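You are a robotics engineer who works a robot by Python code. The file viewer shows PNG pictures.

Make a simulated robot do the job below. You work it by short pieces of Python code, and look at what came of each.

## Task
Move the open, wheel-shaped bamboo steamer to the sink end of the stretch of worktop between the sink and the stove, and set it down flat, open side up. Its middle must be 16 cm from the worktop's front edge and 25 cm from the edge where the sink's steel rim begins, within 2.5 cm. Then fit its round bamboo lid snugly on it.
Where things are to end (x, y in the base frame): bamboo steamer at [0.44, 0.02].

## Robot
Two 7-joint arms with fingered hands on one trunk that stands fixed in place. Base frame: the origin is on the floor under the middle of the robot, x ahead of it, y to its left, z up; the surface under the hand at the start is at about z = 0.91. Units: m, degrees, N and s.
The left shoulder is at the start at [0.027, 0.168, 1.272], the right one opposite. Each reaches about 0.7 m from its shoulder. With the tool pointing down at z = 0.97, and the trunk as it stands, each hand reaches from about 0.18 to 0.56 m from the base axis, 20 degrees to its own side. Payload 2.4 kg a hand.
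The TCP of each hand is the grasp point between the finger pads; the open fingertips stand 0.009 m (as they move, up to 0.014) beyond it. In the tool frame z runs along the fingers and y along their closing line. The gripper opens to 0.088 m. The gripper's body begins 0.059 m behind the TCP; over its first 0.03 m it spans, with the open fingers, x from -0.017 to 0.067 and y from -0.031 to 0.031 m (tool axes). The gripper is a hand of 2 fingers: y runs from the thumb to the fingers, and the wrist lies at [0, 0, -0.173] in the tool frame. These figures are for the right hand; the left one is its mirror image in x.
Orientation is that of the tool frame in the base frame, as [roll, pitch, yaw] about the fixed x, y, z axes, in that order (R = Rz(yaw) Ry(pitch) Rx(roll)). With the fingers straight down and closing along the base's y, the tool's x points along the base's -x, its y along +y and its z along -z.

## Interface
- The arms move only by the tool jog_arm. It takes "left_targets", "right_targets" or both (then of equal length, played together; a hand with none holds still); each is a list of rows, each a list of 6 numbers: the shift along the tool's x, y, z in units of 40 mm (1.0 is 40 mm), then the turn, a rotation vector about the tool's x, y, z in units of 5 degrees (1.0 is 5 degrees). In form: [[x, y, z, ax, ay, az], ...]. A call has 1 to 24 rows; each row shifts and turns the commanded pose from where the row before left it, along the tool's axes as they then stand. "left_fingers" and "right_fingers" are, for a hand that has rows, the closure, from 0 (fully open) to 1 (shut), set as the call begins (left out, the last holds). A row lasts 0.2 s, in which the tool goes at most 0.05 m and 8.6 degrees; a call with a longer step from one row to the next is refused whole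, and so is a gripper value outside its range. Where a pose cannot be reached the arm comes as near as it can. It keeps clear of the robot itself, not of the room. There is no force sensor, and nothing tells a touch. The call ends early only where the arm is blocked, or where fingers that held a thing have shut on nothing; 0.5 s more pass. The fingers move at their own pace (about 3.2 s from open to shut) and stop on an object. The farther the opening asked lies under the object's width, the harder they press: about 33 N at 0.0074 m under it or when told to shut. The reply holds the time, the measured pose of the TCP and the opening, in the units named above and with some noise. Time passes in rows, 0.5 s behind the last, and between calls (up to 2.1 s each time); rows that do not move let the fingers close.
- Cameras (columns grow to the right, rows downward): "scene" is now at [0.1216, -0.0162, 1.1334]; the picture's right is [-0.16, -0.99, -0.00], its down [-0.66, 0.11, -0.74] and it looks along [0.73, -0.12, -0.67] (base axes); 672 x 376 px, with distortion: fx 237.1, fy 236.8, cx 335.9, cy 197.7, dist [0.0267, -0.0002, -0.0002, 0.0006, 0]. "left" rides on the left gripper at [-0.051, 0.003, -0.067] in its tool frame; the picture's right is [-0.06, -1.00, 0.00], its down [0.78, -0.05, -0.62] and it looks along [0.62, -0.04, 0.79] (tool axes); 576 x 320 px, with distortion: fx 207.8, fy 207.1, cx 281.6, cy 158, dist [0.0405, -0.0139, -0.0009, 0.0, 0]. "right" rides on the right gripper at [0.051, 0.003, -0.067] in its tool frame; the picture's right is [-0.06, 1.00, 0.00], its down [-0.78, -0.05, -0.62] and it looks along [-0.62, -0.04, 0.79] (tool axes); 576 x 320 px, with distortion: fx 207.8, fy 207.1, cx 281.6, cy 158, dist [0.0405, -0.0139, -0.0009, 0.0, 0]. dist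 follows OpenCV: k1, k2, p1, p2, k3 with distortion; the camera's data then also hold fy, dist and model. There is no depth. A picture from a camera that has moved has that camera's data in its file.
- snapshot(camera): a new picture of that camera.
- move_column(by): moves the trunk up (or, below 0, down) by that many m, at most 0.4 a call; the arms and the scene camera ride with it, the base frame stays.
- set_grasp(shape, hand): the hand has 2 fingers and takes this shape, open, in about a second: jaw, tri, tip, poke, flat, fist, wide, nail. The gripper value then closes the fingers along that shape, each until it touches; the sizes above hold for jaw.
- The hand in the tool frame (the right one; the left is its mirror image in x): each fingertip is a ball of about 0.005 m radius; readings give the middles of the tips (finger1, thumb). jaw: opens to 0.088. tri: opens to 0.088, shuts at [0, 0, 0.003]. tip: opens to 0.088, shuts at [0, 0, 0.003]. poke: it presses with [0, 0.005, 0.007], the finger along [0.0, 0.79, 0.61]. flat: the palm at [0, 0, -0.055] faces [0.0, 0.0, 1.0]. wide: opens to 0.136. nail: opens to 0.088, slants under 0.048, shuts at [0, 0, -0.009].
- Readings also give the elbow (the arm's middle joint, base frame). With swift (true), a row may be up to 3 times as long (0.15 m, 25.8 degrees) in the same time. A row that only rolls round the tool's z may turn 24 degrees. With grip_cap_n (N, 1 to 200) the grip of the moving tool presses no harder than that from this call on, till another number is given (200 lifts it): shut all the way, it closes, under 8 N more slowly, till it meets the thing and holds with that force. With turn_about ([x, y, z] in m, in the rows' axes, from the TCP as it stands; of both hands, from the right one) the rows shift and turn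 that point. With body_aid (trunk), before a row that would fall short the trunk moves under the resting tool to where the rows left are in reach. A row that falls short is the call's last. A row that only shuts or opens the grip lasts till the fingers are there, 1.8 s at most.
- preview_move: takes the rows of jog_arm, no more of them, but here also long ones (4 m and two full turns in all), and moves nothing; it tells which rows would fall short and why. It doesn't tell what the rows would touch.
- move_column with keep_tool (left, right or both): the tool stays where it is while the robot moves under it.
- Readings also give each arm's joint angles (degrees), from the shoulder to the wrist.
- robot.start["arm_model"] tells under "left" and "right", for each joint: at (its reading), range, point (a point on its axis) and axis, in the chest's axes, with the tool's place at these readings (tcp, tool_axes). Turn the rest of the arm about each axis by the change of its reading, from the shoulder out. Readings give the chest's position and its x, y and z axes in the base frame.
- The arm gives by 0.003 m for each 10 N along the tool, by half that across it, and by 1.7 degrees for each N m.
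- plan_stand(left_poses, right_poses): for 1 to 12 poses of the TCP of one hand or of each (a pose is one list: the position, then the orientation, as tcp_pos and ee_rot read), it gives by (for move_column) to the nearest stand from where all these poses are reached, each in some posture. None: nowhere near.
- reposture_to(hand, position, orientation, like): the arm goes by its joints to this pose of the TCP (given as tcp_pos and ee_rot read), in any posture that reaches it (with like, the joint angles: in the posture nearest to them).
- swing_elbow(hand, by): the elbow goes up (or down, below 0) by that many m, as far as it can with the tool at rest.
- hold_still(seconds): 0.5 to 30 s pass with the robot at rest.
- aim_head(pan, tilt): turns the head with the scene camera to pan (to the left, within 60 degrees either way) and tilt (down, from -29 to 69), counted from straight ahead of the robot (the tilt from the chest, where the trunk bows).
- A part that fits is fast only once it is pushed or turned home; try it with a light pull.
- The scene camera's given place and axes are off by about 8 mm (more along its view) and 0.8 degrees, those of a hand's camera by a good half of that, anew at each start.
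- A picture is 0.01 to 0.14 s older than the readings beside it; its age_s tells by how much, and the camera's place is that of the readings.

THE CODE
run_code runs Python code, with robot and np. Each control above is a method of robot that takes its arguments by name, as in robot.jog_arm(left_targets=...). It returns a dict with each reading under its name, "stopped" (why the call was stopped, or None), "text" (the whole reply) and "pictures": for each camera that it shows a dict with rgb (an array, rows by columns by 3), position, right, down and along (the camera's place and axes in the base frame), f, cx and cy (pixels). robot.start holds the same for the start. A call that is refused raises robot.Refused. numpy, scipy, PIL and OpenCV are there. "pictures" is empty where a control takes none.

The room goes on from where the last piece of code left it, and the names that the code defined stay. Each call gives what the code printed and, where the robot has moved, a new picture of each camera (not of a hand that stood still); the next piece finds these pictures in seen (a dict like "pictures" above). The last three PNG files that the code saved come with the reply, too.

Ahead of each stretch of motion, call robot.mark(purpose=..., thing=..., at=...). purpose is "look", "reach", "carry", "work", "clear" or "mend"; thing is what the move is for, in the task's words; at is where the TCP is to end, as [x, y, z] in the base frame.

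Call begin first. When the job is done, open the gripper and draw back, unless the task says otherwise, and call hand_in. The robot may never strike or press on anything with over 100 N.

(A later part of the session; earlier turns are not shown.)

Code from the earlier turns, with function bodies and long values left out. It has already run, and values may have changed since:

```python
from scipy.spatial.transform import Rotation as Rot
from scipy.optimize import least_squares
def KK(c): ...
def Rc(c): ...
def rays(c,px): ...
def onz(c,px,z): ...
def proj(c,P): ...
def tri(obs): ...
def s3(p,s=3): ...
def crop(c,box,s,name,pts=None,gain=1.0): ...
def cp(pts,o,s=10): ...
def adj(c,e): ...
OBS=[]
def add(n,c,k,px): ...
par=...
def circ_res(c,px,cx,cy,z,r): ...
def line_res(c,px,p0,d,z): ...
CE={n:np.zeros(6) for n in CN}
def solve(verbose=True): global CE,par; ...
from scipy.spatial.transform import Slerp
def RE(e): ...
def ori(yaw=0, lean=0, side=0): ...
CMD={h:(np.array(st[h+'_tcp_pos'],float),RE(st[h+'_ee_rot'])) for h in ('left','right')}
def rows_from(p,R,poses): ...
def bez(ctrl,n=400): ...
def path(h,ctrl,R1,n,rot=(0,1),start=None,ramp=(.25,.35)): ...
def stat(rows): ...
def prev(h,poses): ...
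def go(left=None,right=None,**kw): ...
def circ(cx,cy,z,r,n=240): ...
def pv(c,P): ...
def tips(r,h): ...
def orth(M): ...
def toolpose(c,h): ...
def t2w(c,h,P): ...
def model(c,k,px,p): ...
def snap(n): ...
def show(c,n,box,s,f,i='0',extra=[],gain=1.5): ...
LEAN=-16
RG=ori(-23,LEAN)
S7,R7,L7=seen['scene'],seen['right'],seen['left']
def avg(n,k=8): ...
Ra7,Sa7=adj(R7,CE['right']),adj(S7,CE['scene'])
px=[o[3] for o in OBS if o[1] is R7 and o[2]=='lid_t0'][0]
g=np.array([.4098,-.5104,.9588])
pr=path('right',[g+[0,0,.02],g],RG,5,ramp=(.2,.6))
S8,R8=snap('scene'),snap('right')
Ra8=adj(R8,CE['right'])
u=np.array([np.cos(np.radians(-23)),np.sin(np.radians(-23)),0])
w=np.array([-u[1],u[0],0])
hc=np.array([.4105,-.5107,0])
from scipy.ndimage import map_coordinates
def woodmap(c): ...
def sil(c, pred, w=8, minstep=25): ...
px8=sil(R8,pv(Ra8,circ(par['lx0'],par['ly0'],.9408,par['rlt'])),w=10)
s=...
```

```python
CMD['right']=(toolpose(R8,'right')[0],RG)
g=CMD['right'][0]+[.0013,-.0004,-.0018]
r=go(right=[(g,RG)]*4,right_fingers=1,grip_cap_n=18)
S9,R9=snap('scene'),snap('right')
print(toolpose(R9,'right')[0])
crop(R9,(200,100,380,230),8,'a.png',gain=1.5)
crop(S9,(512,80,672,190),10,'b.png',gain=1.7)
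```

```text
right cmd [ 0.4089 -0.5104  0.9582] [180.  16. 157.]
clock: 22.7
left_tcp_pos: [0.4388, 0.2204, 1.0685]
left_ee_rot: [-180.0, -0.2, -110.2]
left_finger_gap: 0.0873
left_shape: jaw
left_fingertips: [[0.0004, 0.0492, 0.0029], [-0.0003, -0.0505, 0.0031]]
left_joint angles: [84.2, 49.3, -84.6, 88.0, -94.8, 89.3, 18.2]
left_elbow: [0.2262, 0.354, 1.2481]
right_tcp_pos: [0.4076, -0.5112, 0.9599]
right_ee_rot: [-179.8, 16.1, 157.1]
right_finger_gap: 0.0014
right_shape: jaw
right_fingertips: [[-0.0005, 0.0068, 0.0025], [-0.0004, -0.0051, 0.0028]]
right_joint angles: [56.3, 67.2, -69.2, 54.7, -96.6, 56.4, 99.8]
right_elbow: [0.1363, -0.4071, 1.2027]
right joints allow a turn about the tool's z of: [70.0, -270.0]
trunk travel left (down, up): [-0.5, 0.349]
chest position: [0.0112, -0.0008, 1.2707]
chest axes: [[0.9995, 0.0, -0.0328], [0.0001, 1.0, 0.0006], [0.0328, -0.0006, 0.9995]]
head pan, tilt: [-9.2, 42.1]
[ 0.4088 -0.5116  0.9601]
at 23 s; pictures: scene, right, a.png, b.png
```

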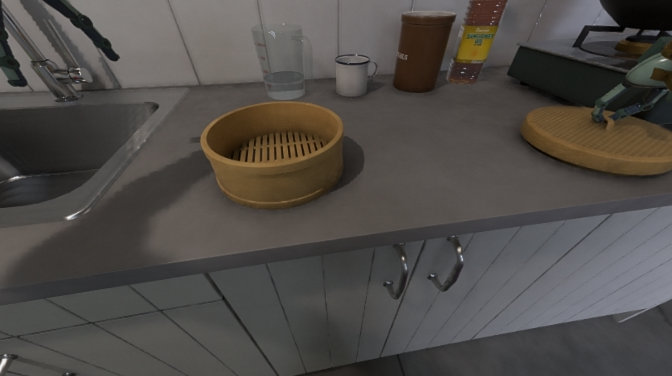

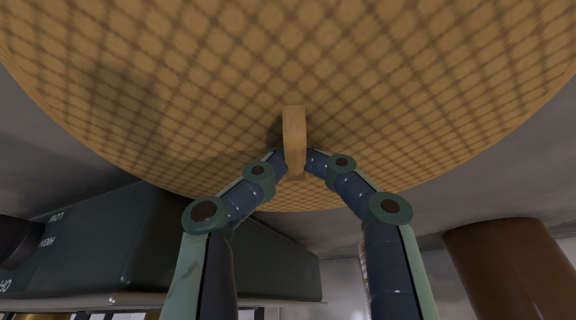

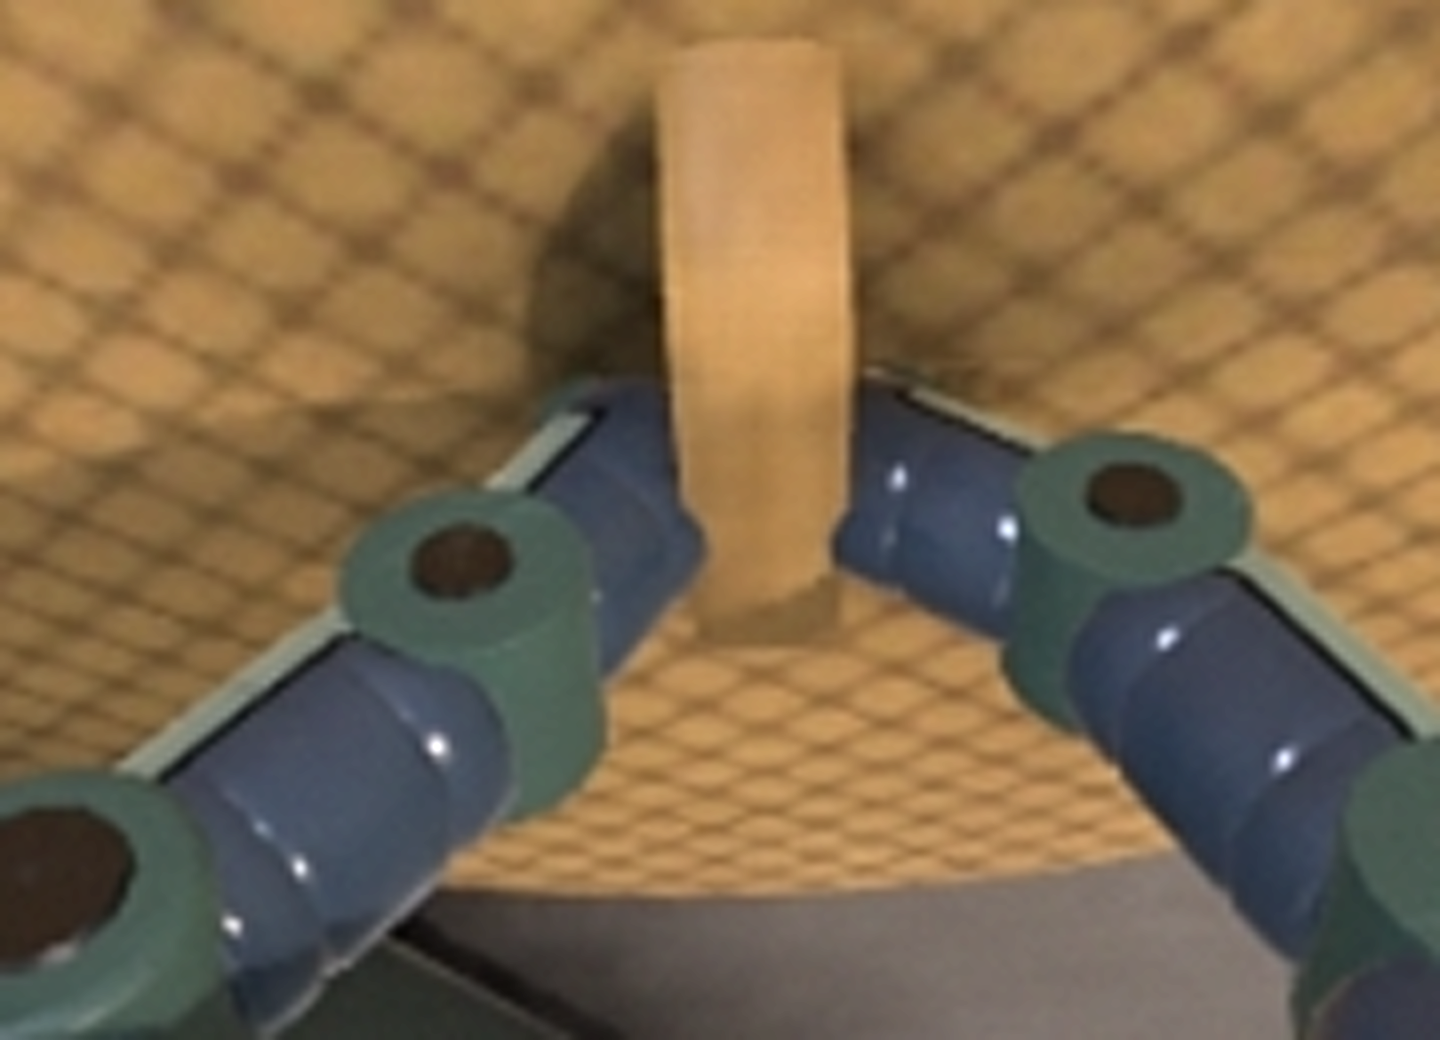

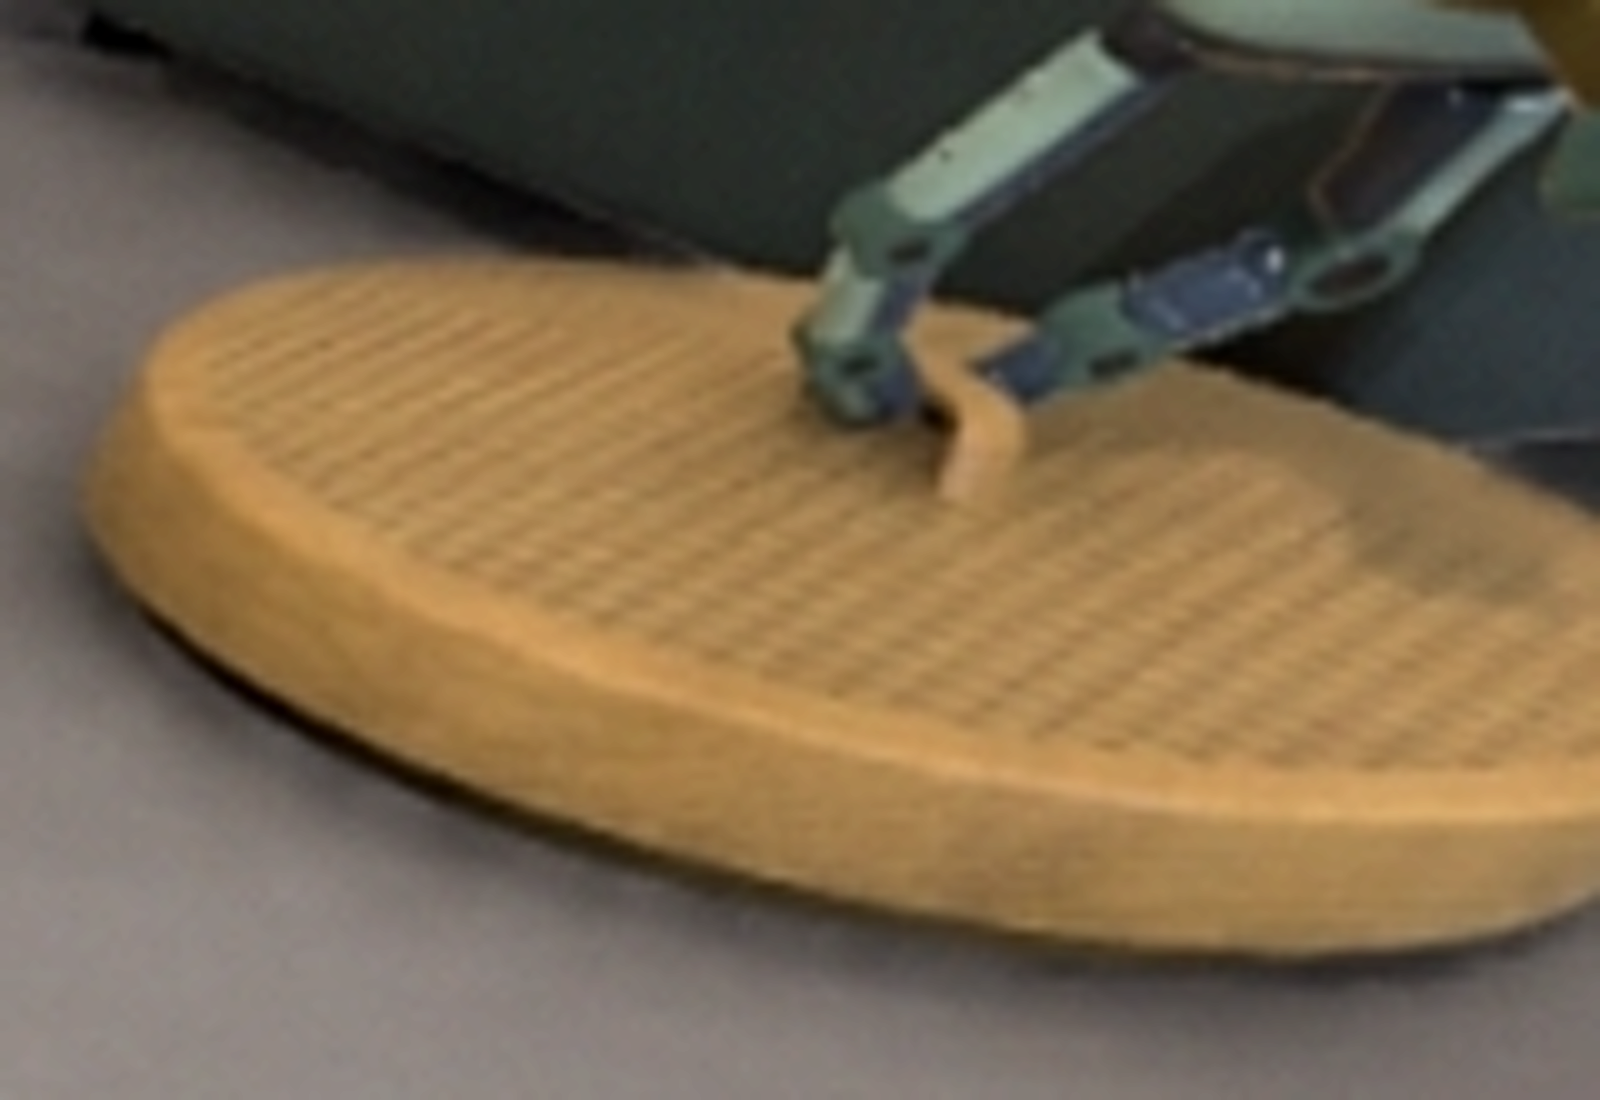

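```python
p0=CMD['right'][0]
hover=np.array([.4385,.0205,1.048]); RH=ori(0,LEAN)
mid=p0+[0.002,.035,.07]
pr=path('right',[p0+[0,0,.045],mid],ori(-22,LEAN),6,ramp=(.5,.25))
pr2=path('right',[mid+[.002,.05,.04],[.43,-.2,1.075],hover+[0,-.01,.03],hover],RH,18,start=pr[-1],ramp=(.2,.4))
t=prev('right',pr+pr2)['text']; assert 'every row' in t
print(np.array([p for p,_ in pr+pr2]))
robot.mark(purpose='carry',thing='bamboo lid',at=[.4385,.0205,1.021])
r=go(right=pr)
```

```text
(24, np.float64(0.0401), np.float64(1.74))
every row is in reach
right fingertips at the last pose, as now bent (base frame): [[0.439, 0.026, 1.044], [0.439, 0.014, 1.044]]
[[ 0.4089 -0.5103  0.9617]
 [ 0.409  -0.5095  0.9723]
 [ 0.4092 -0.5053  0.9895]
 [ 0.4098 -0.4955  1.0083]
 [ 0.4106 -0.481   1.0238]
 [ 0.4109 -0.4754  1.0282]
 [ 0.4111 -0.4708  1.0314]
 [ 0.4119 -0.4559  1.0387]
 [ 0.4135 -0.4293  1.0469]
 [ 0.4159 -0.3911  1.0544]
 [ 0.4185 -0.3514  1.0598]
 [ 0.4209 -0.3115  1.0637]
 [ 0.4234 -0.2716  1.0666]
 [ 0.4258 -0.2316  1.0686]
 [ 0.4281 -0.1915  1.0698]
 [ 0.4303 -0.1515  1.0703]
 [ 0.4325 -0.1114  1.0699]
 [ 0.4343 -0.0752  1.0686]
 [ 0.4358 -0.0447  1.0665]
 [ 0.4369 -0.0198  1.0636]
 [ 0.4378 -0.0007  1.0598]
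 [ 0.4383  0.0124  1.0553]
 [ 0.4385  0.0191  1.0504]
 [ 0.4385  0.0205  1.048 ]]
right cmd [ 0.4109 -0.4754  1.0282] [180.  16. 158.]
clock: 24.3
left_tcp_pos: [0.4388, 0.2203, 1.0685]
left_ee_rot: [-180.0, -0.2, -110.2]
left_finger_gap: 0.0873
left_shape: jaw
left_fingertips: [[0.0004, 0.0492, 0.0029], [-0.0003, -0.0505, 0.0031]]
left_joint angles: [84.1, 49.4, -84.6, 88.2, -94.9, 89.2, 18.3]
left_elbow: [0.2243, 0.3542, 1.2467]
right_tcp_pos: [0.411, -0.475, 1.0295]
right_ee_rot: [179.9, 16.0, 158.3]
right_finger_gap: 0.0024
right_shape: jaw
right_fingertips: [[-0.0003, 0.0021, 0.0017], [0.0002, -0.0025, 0.0015]]
right_joint angles: [66.2, 74.8, -72.6, 73.7, -100.2, 66.1, 111.7]
right_elbow: [0.1163, -0.4232, 1.2356]
right joints allow a turn about the tool's z of: [60.0, -280.0]
trunk travel left (down, up): [-0.5, 0.349]
chest position: [0.0117, -0.0009, 1.2711]
chest axes: [[0.9995, 0.0, -0.0331], [0.0, 1.0, 0.0007], [0.0331, -0.0007, 0.9995]]
head pan, tilt: [-9.1, 42.1]
at 24 s; pictures: scene, right
```

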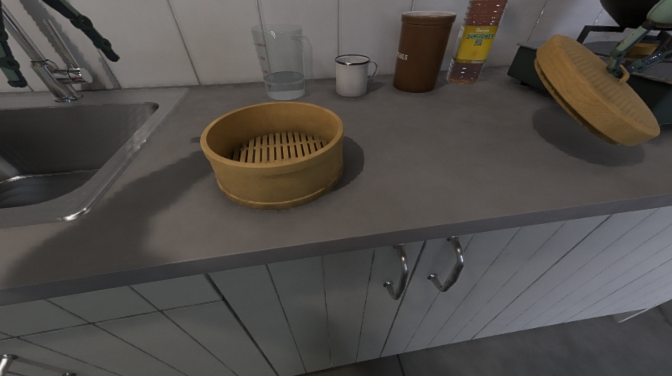

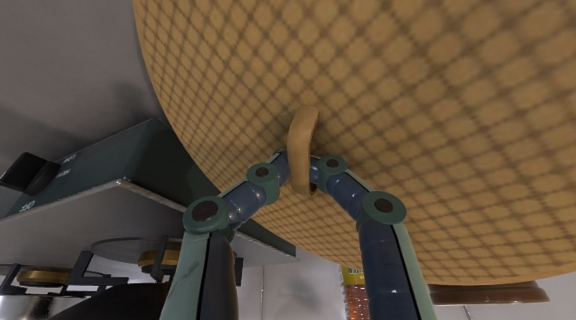

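```python
S10,R10=seen['scene'],seen['right']
crop(R10,(220,90,390,220),9,'a.png',gain=1.5)
crop(S10,(520,15,672,175),9,'b.png',gain=1.7)
def circ3(c0,n,r,off=0,N=240):
    n=np.array(n)/np.linalg.norm(n); a=np.cross([0,1,0],n); a/=np.linalg.norm(a); b=np.cross(n,a); t=np.linspace(0,2*np.pi,N)
    return np.array(c0)+off*n+r*(np.outer(np.cos(t),a)+np.outer(np.sin(t),b))
def res3(c,px,c0,n,r):
    n=np.array(n)/np.linalg.norm(n); Rr=Rot.align_vectors([[0,0,1]],[n])[0].as_matrix()
    d=dict(c); d['position']=Rr@(np.array(c['position'])-c0); d['right'],d['down'],d['along']=(Rr@Rc(c)).T
    return circ_res(d,px,0,0,0,r)
Ra10=adj(R10,CE['right'])
from scipy.interpolate import splprep,splev
def dens(p,n=40):
    p=np.array(p,float); tck,_=splprep(p.T,s=0,k=min(3,len(p)-1)); return np.array(splev(np.linspace(0,1,n),tck)).T
px=np.vstack([sil(R10,dens([(132,3),(140,50),(165,112),(200,168),(215,185)]),w=6),sil(R10,dens([(255,222),(296,246),(340,263)],15),w=6),sil(R10,dens([(540,280),(572,273)],8),w=6)][:2])
s=least_squares(lambda x:res3(Ra10,px,x[:3],[x[3],x[4],1],par['rlt']),[.415,-.465,1.012,-.2,-.5],x_scale=[.01]*3+[.1]*2,loss='cauchy',f_scale=1.); print(len(px),s.x,np.median(np.abs(s.fun)),np.degrees(np.arctan(np.hypot(*s.x[3:]))))
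```

```text
51 [ 0.4184 -0.4676  1.0181 -0.4372 -0.3802] 0.06636155672093767 30.087866590932748
at 24 s; pictures: a.png, b.png
```

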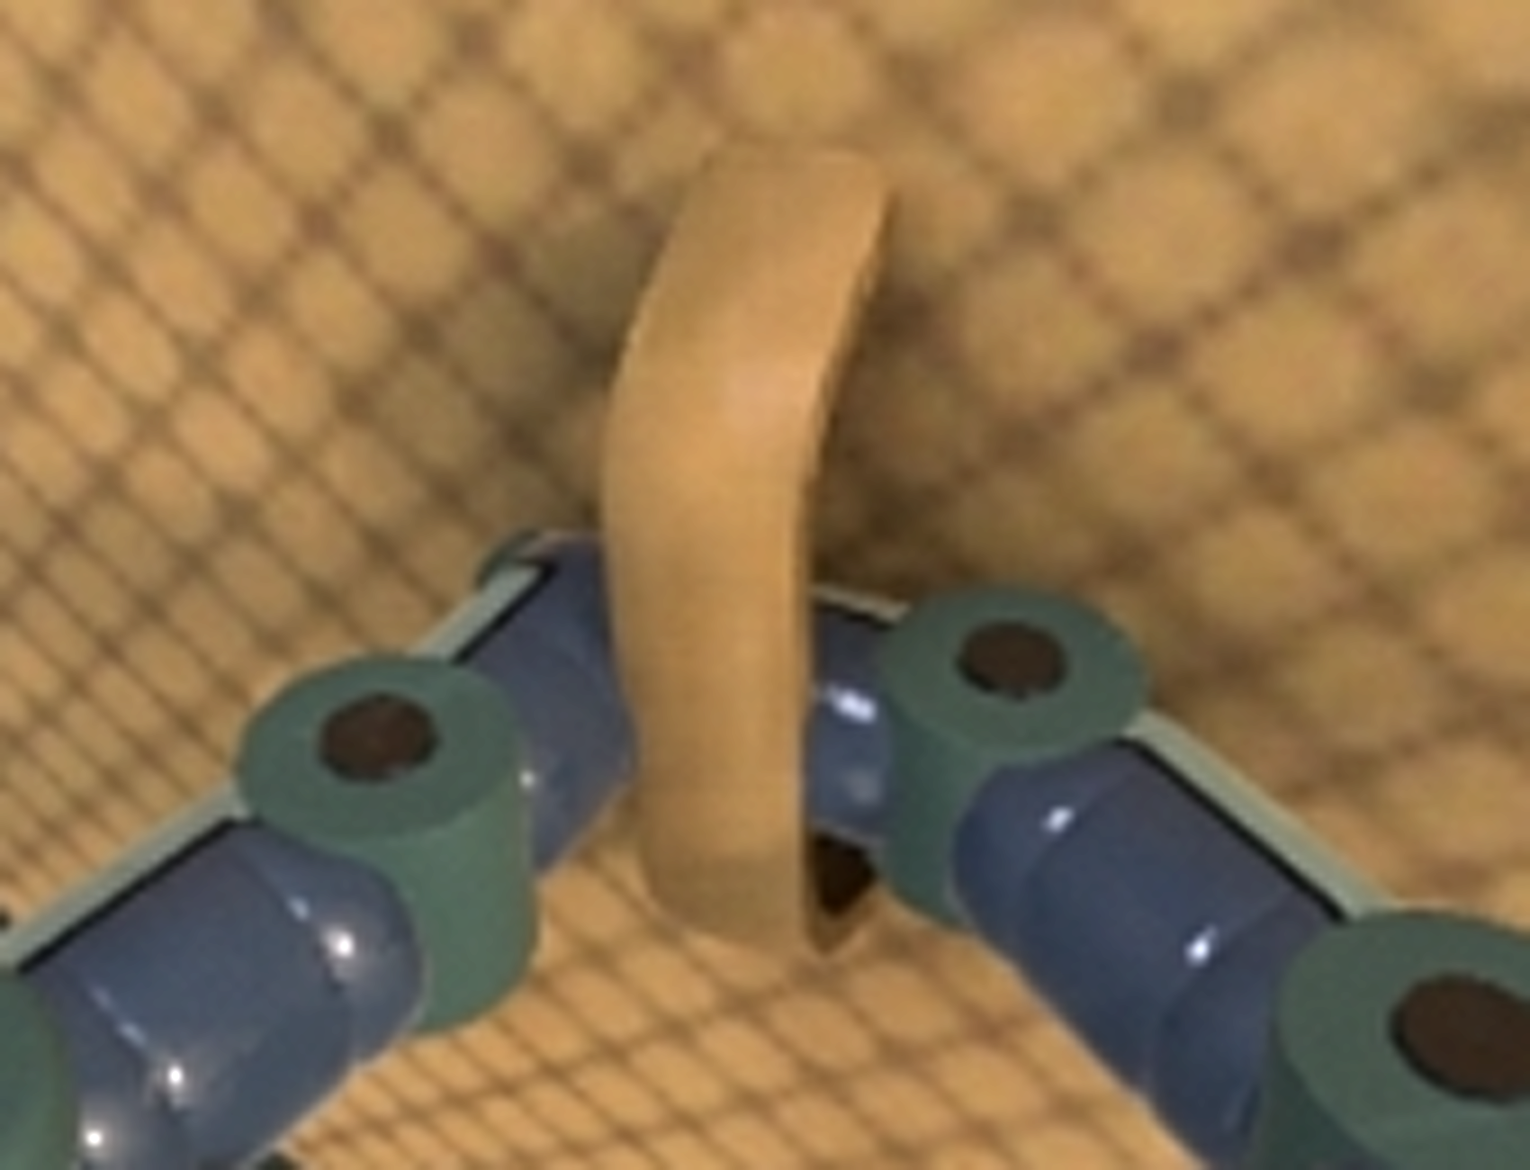

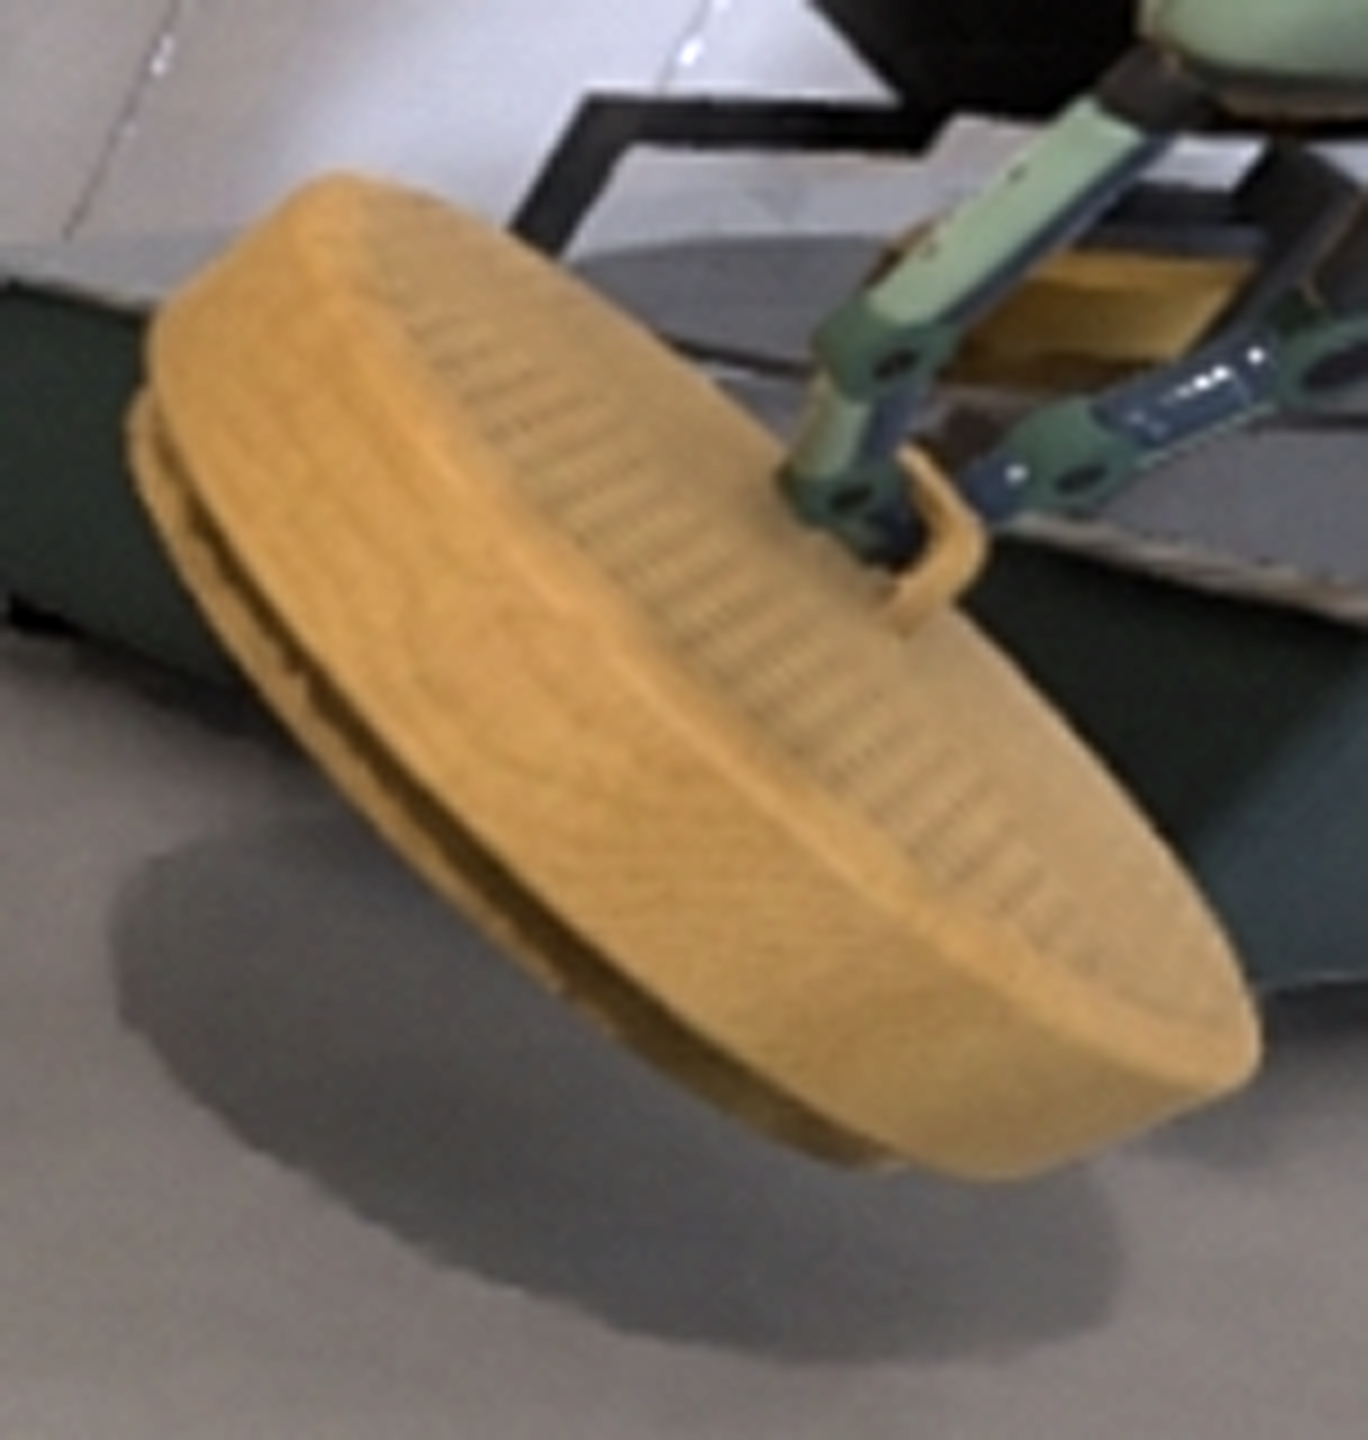

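```python
def edge_any(c,pred,w=4):
    a=c['rgb'].astype(float); out=[]; pred=np.array(pred)
    for i in range(1,len(pred)-1):
        t=pred[i+1]-pred[i-1]; n=np.array([t[1],-t[0]])/np.linalg.norm(t); s=np.arange(-w,w+.01,.25); q=pred[i]+np.outer(s,n)
        if q.min()<1 or q[:,0].max()>a.shape[1]-2 or q[:,1].max()>a.shape[0]-2: continue
        v=np.array([map_coordinates(a[...,k],[q[:,1],q[:,0]],order=1) for k in range(3)]).T
        gd=np.linalg.norm(v[6:]-v[:-6],axis=1); k=np.argmax(gd)
        if 0<k<len(gd)-1 and gd[k]>12: out.append(q[k+3])
    return np.array(out)
pxr=np.vstack([px,edge_any(R10,dens([(432,283),(480,286),(530,282),(574,273)],24))])
Sa10=adj(S10,CE['scene'])
sb=cp([(146,355),(175,450),(260,600),(400,770),(550,915),(700,1035),(850,1135),(960,1178),(1020,1180)],(520,15),9)
stp=cp([(330,172),(1260,1035),(1225,1095),(1235,965)],(520,15),9)
def fr(x):
    n=np.array([x[3],x[4],1]); n/=np.linalg.norm(n)
    return np.r_[res3(Ra10,pxr,x[:3],n,par['rlt']),res3(Sa10,sb,x[:3]-n*(par['lt']-par['lb']),n,par['rlb'])*.5]
s=least_squares(fr,[.415,-.467,1.016,-.25,-.45],x_scale=[.01]*3+[.1]*2,loss='cauchy',f_scale=1.); x=s.x
n10=np.array([x[3],x[4],1]); n10/=np.linalg.norm(n10); c10=x[:3]
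print(x,np.median(np.abs(s.fun)),s.fun[-9:]*2,np.degrees(np.arccos(n10[2])))
tp,tR=toolpose(R10,'right'); cT=tR.T@(c10-tp); nT=tR.T@n10; print('in tool',cT,nT)
E=[circ3(c10,n10,par['rlt']),circ3(c10,n10,par['rlb'],-.022),circ3(c10,n10,.090,-.0315)]
cols=[(255,0,0),(0,255,0),(0,255,255)]
crop(S10,(520,15,672,175),8,'a.png',gain=1.7,pts=[(pv(Sa10,e),k) for e,k in zip(E,cols)])
crop(R10,(0,0,576,320),3,'b.png',gain=1.4,pts=[(pv(Ra10,E[0]),cols[0]),(pxr,cols[1])])
```

```text
[ 0.417  -0.4657  1.0183 -0.4441 -0.3688] 0.1284352563296516 [-0.6709 -0.4864 -0.803  -0.6092 -0.2602  0.0427 -0.2775 -0.0434  0.2451] 29.99750337977579
in tool [0.0025 0.0126 0.0108] [-0.0086 -0.4408 -0.8976]
at 24 s; pictures: a.png, b.png
```

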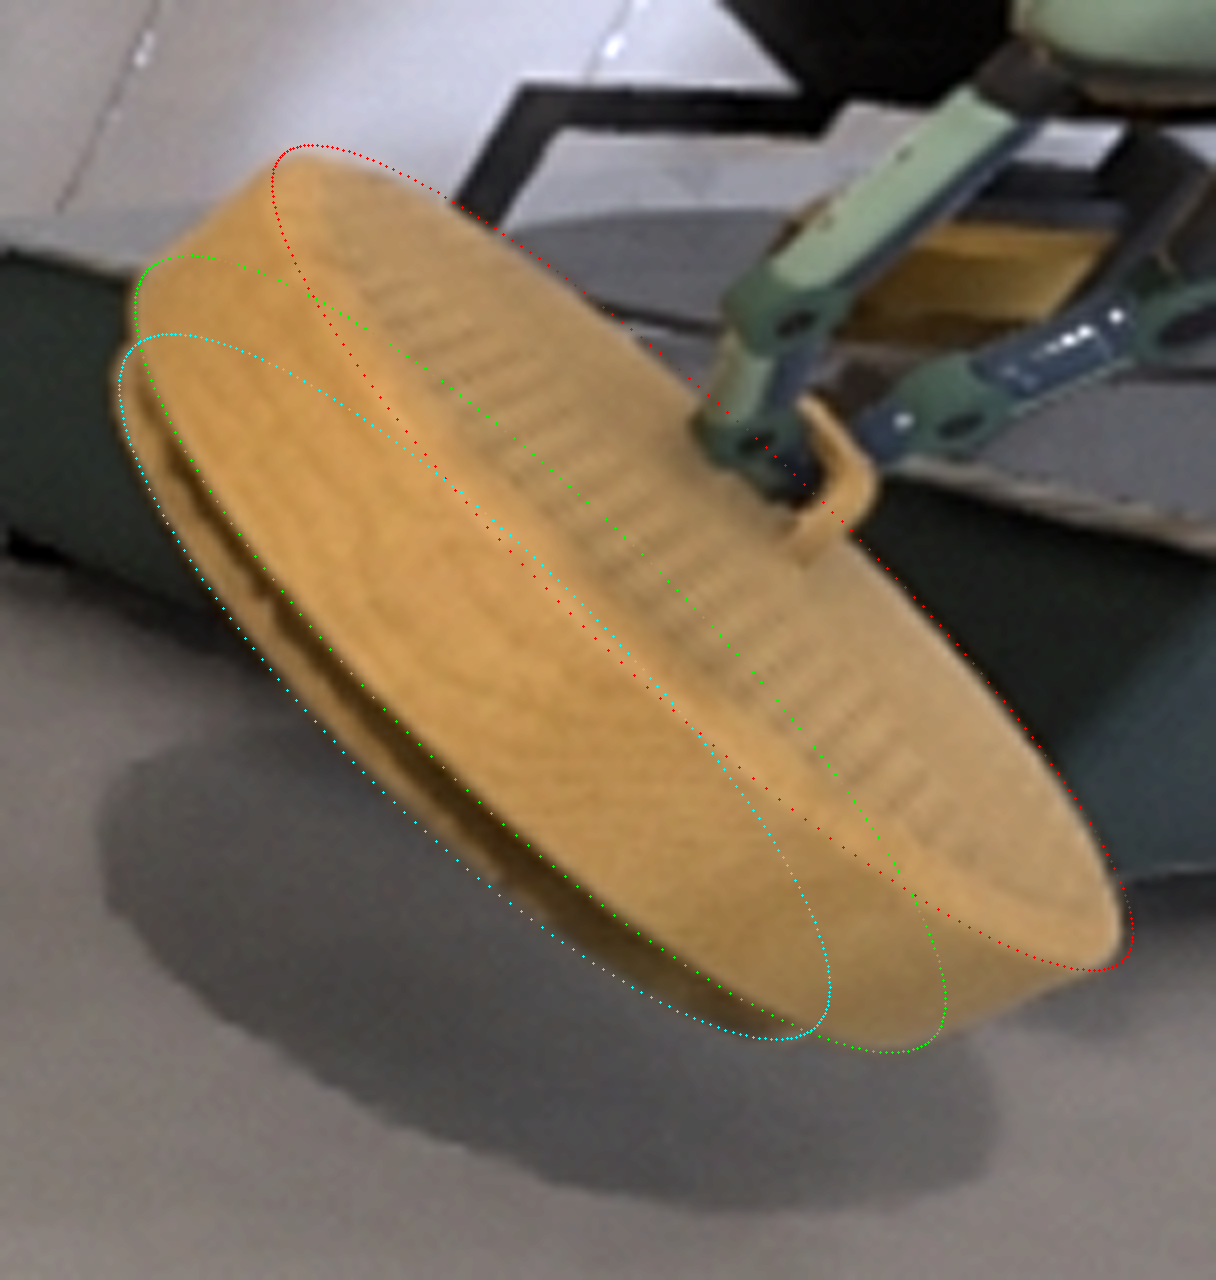

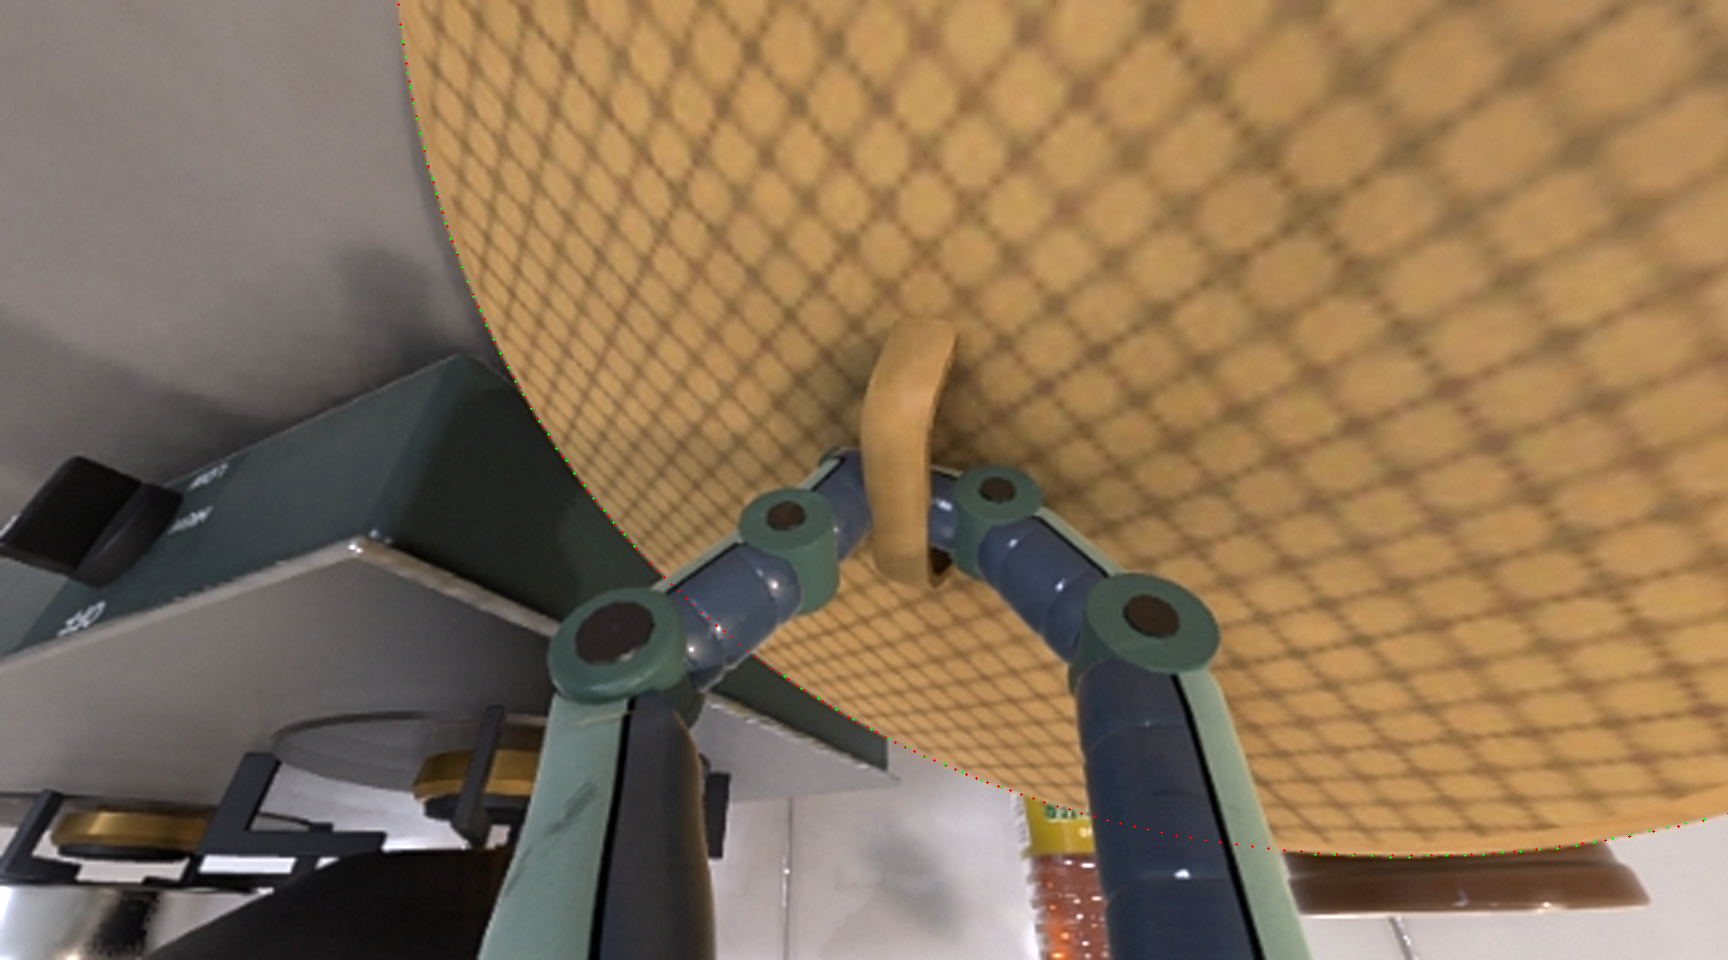

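```python
R0c=CMD['right'][1]; CMD['right']=(tp,R0c)
def level(R,nT):
    n=R.apply(nT); ax=np.cross(n,[0,0,1]); return Rot.from_rotvec(ax/np.linalg.norm(ax)*np.arccos(n[2]))*R
RL=level(R0c,nT)
zr=par['zt']+par['h']; zseat=zr+par['lt']-par['lb']; SC=np.array([par['sx1'],par['sy1'],zseat]); print(SC)
def carry(dyaw,n=20):
    c0=tp+R0c.apply(cT); hov=SC+[0,0,.03]
    ps=path('right',[c0+[.002,.06,.035],[.43,-.2,1.06],hov+[0,-.01,.03],hov],R0c,n,start=(c0,R0c),ramp=(.25,.4))
    d=np.cumsum(np.linalg.norm(np.diff([c0]+[p for p,_ in ps],axis=0),axis=1)); d/=d[-1]
    sl=Slerp([0,1],Rot.concatenate([R0c,RL])); out=[]
    for (p,_),u in zip(ps,d):
        R=Rot.from_euler('z',dyaw*u,degrees=True)*sl(float(np.sin(min(1,u/.5)*np.pi/2))); out.append((p-R.apply(cT),R))
    return out
for dy in (0,25,45,65,85):
    ps=carry(dy); p,R=ps[-1]; print(dy,'wrist',p+R.apply([0,0,-.173]),R.as_euler('xyz',degrees=True))
    prev('right',ps+[(p-[0,0,.034],R),(p+[0,0,.03],R)])
```

```text
[0.4403 0.0205 1.003 ]
0 wrist [0.463  0.0864 1.2036] [-153.8423    0.4939  161.8524]
(22, np.float64(0.064), np.float64(5.59))
every row is in reach
right fingertips at the last pose, as now bent (base frame): [[0.44, 0.015, 1.074], [0.438, 0.011, 1.075]]
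25 wrist [0.433  0.0899 1.2036] [-153.8423    0.4939 -173.1476]
(22, np.float64(0.064), np.float64(5.83))
every row is in reach
right fingertips at the last pose, as now bent (base frame): [[0.442, 0.016, 1.074], [0.443, 0.011, 1.075]]
45 wrist [0.4097 0.0832 1.2036] [-153.8423    0.4939 -153.1476]
(22, np.float64(0.064), np.float64(6.34))
every row is in reach
right fingertips at the last pose, as now bent (base frame): [[0.444, 0.018, 1.074], [0.446, 0.013, 1.075]]
65 wrist [0.3901 0.069  1.2036] [-153.8423    0.4939 -133.1476]
(22, np.float64(0.064), np.float64(7.2))
every row is in reach
right fingertips at the last pose, as now bent (base frame): [[0.445, 0.019, 1.074], [0.449, 0.016, 1.076]]
85 wrist [0.3766 0.0489 1.2036] [-153.8423    0.4939 -113.1476]
(22, np.float64(0.064), np.float64(8.26))
every row is in reach
right fingertips at the last pose, as now bent (base frame): [[0.445, 0.021, 1.074], [0.449, 0.019, 1.076]]
at 24 s; pictures: scene
```

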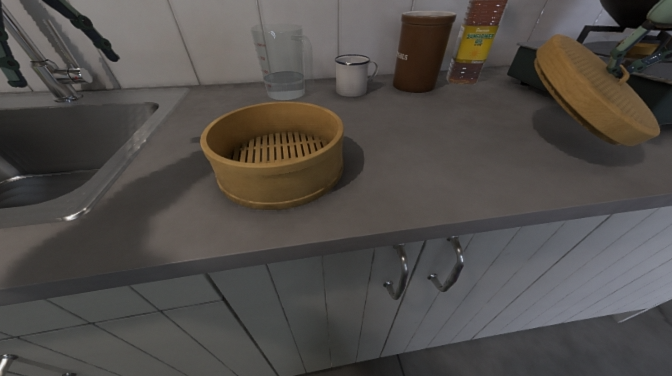

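```python
ps=carry(55,22); print(stat(rows_from(*CMD['right'],ps)))
assert 'every row' in prev('right',ps)['text']
robot.mark(purpose='carry',thing='bamboo lid',at=(ps[-1][0]-[0,0,.03]).tolist())
r=go(right=ps)
```

```text
(22, np.float64(0.0344), np.float64(6.45))
(22, np.float64(0.0344), np.float64(6.45))
every row is in reach
right fingertips at the last pose, as now bent (base frame): [[0.444, 0.018, 1.044], [0.447, 0.014, 1.046]]
right cmd [0.4461 0.0167 1.0483] [-153.8423    0.4939 -143.1476]
clock: 29.7
left_tcp_pos: [0.4394, 0.2223, 1.0689]
left_ee_rot: [-179.9, -0.3, -110.2]
left_finger_gap: 0.0873
left_shape: jaw
left_fingertips: [[0.0004, 0.0492, 0.0029], [-0.0003, -0.0505, 0.0031]]
left_joint angles: [84.1, 49.5, -84.6, 88.5, -94.9, 89.2, 18.5]
left_elbow: [0.2222, 0.3564, 1.2463]
right_tcp_pos: [0.4459, 0.0178, 1.046]
right_ee_rot: [-153.9, 0.3, -143.0]
right_finger_gap: 0.0021
right_shape: jaw
right_fingertips: [[-0.0003, 0.0021, 0.0017], [0.0002, -0.0025, 0.0015]]
right_joint angles: [84.5, 2.6, -94.8, 75.1, -117.1, 98.5, 126.0]
right_elbow: [0.2942, -0.1534, 1.2311]
right joints allow a turn about the tool's z of: [50.0, -300.0]
trunk travel left (down, up): [-0.5, 0.349]
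chest position: [0.0124, 0.0034, 1.2717]
chest axes: [[0.9994, 0.0, -0.0337], [0.0, 1.0, -0.0012], [0.0337, 0.0012, 0.9994]]
head pan, tilt: [-9.2, 42.1]
at 30 s; pictures: scene, right
```

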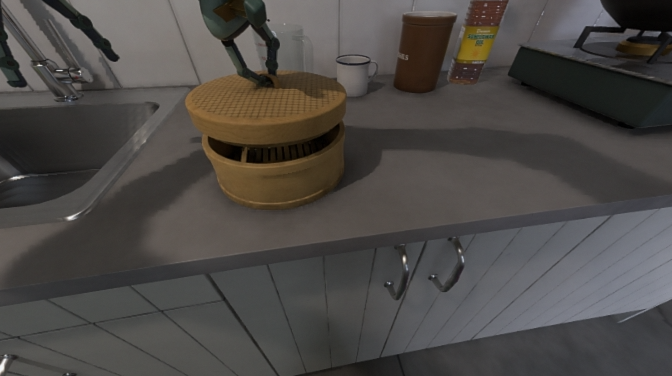

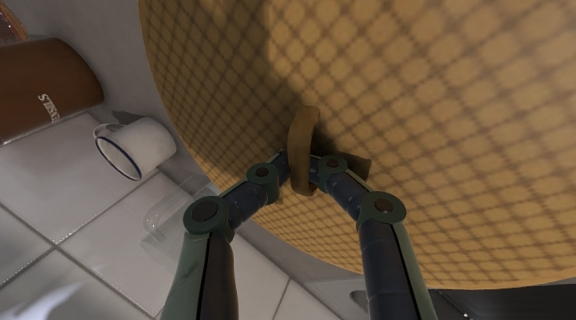

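```python
S11,R11,L11=snap('scene'),snap('right'),snap('left')
def lidR(Rimg,cT,nT,w=10):
    Ra=adj(Rimg,CE['right']); tp,tR=toolpose(Rimg,'right'); c=tp+tR@cT; n=tR@nT
    for ww in (w,5):
        px=sil(Rimg,pv(Ra,circ3(c,n,par['rlt'],N=400)),w=ww,minstep=20)
        s=least_squares(lambda x:res3(Ra,px,x[:3],[x[3],x[4],1],par['rlt']),np.r_[c,n[:2]/n[2]],x_scale=[.01]*3+[.1]*2,loss='cauchy',f_scale=.5)
        c=s.x[:3]; n=np.r_[s.x[3:],1]; n/=np.linalg.norm(n)
    print('right cam',len(px),c,np.degrees(n[:2]),np.median(np.abs(s.fun)),'tcp',tp)
    return c,n,tR.T@(c-tp),tR.T@n
c11,n11,cT,nT=lidR(R11,cT,nT,12); print(cT,nT)
def showlid(c,n,nm,img,box,s,f):
    ca=adj(img,CE[nm]); E=[circ3(c,n,par['rlt']),circ3(c,n,par['rlb'],-.022),circ(par['sx1'],par['sy1'],zr,par['ro']),circ(par['sx1'],par['sy1'],par['zt'],par['rb'])]
    crop(img,box,s,f,gain=1.6,pts=[(pv(ca,e[::2]),k) for e,k in zip(E,cols+[(255,0,255)])])
showlid(c11,n11,'scene',S11,(175,60,360,215),8,'a.png'); showlid(c11,n11,'left',L11,(225,130,410,315),7,'b.png')
```

```text
right cam 176 [0.443  0.0209 1.031 ] [ 0.739  -1.0996] 0.07451111859599752 tcp [0.4465 0.0169 1.0464]
[0.0004 0.0115 0.0115] [-0.0026 -0.4605 -0.8877]
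at 30 s; pictures: a.png, b.png
```

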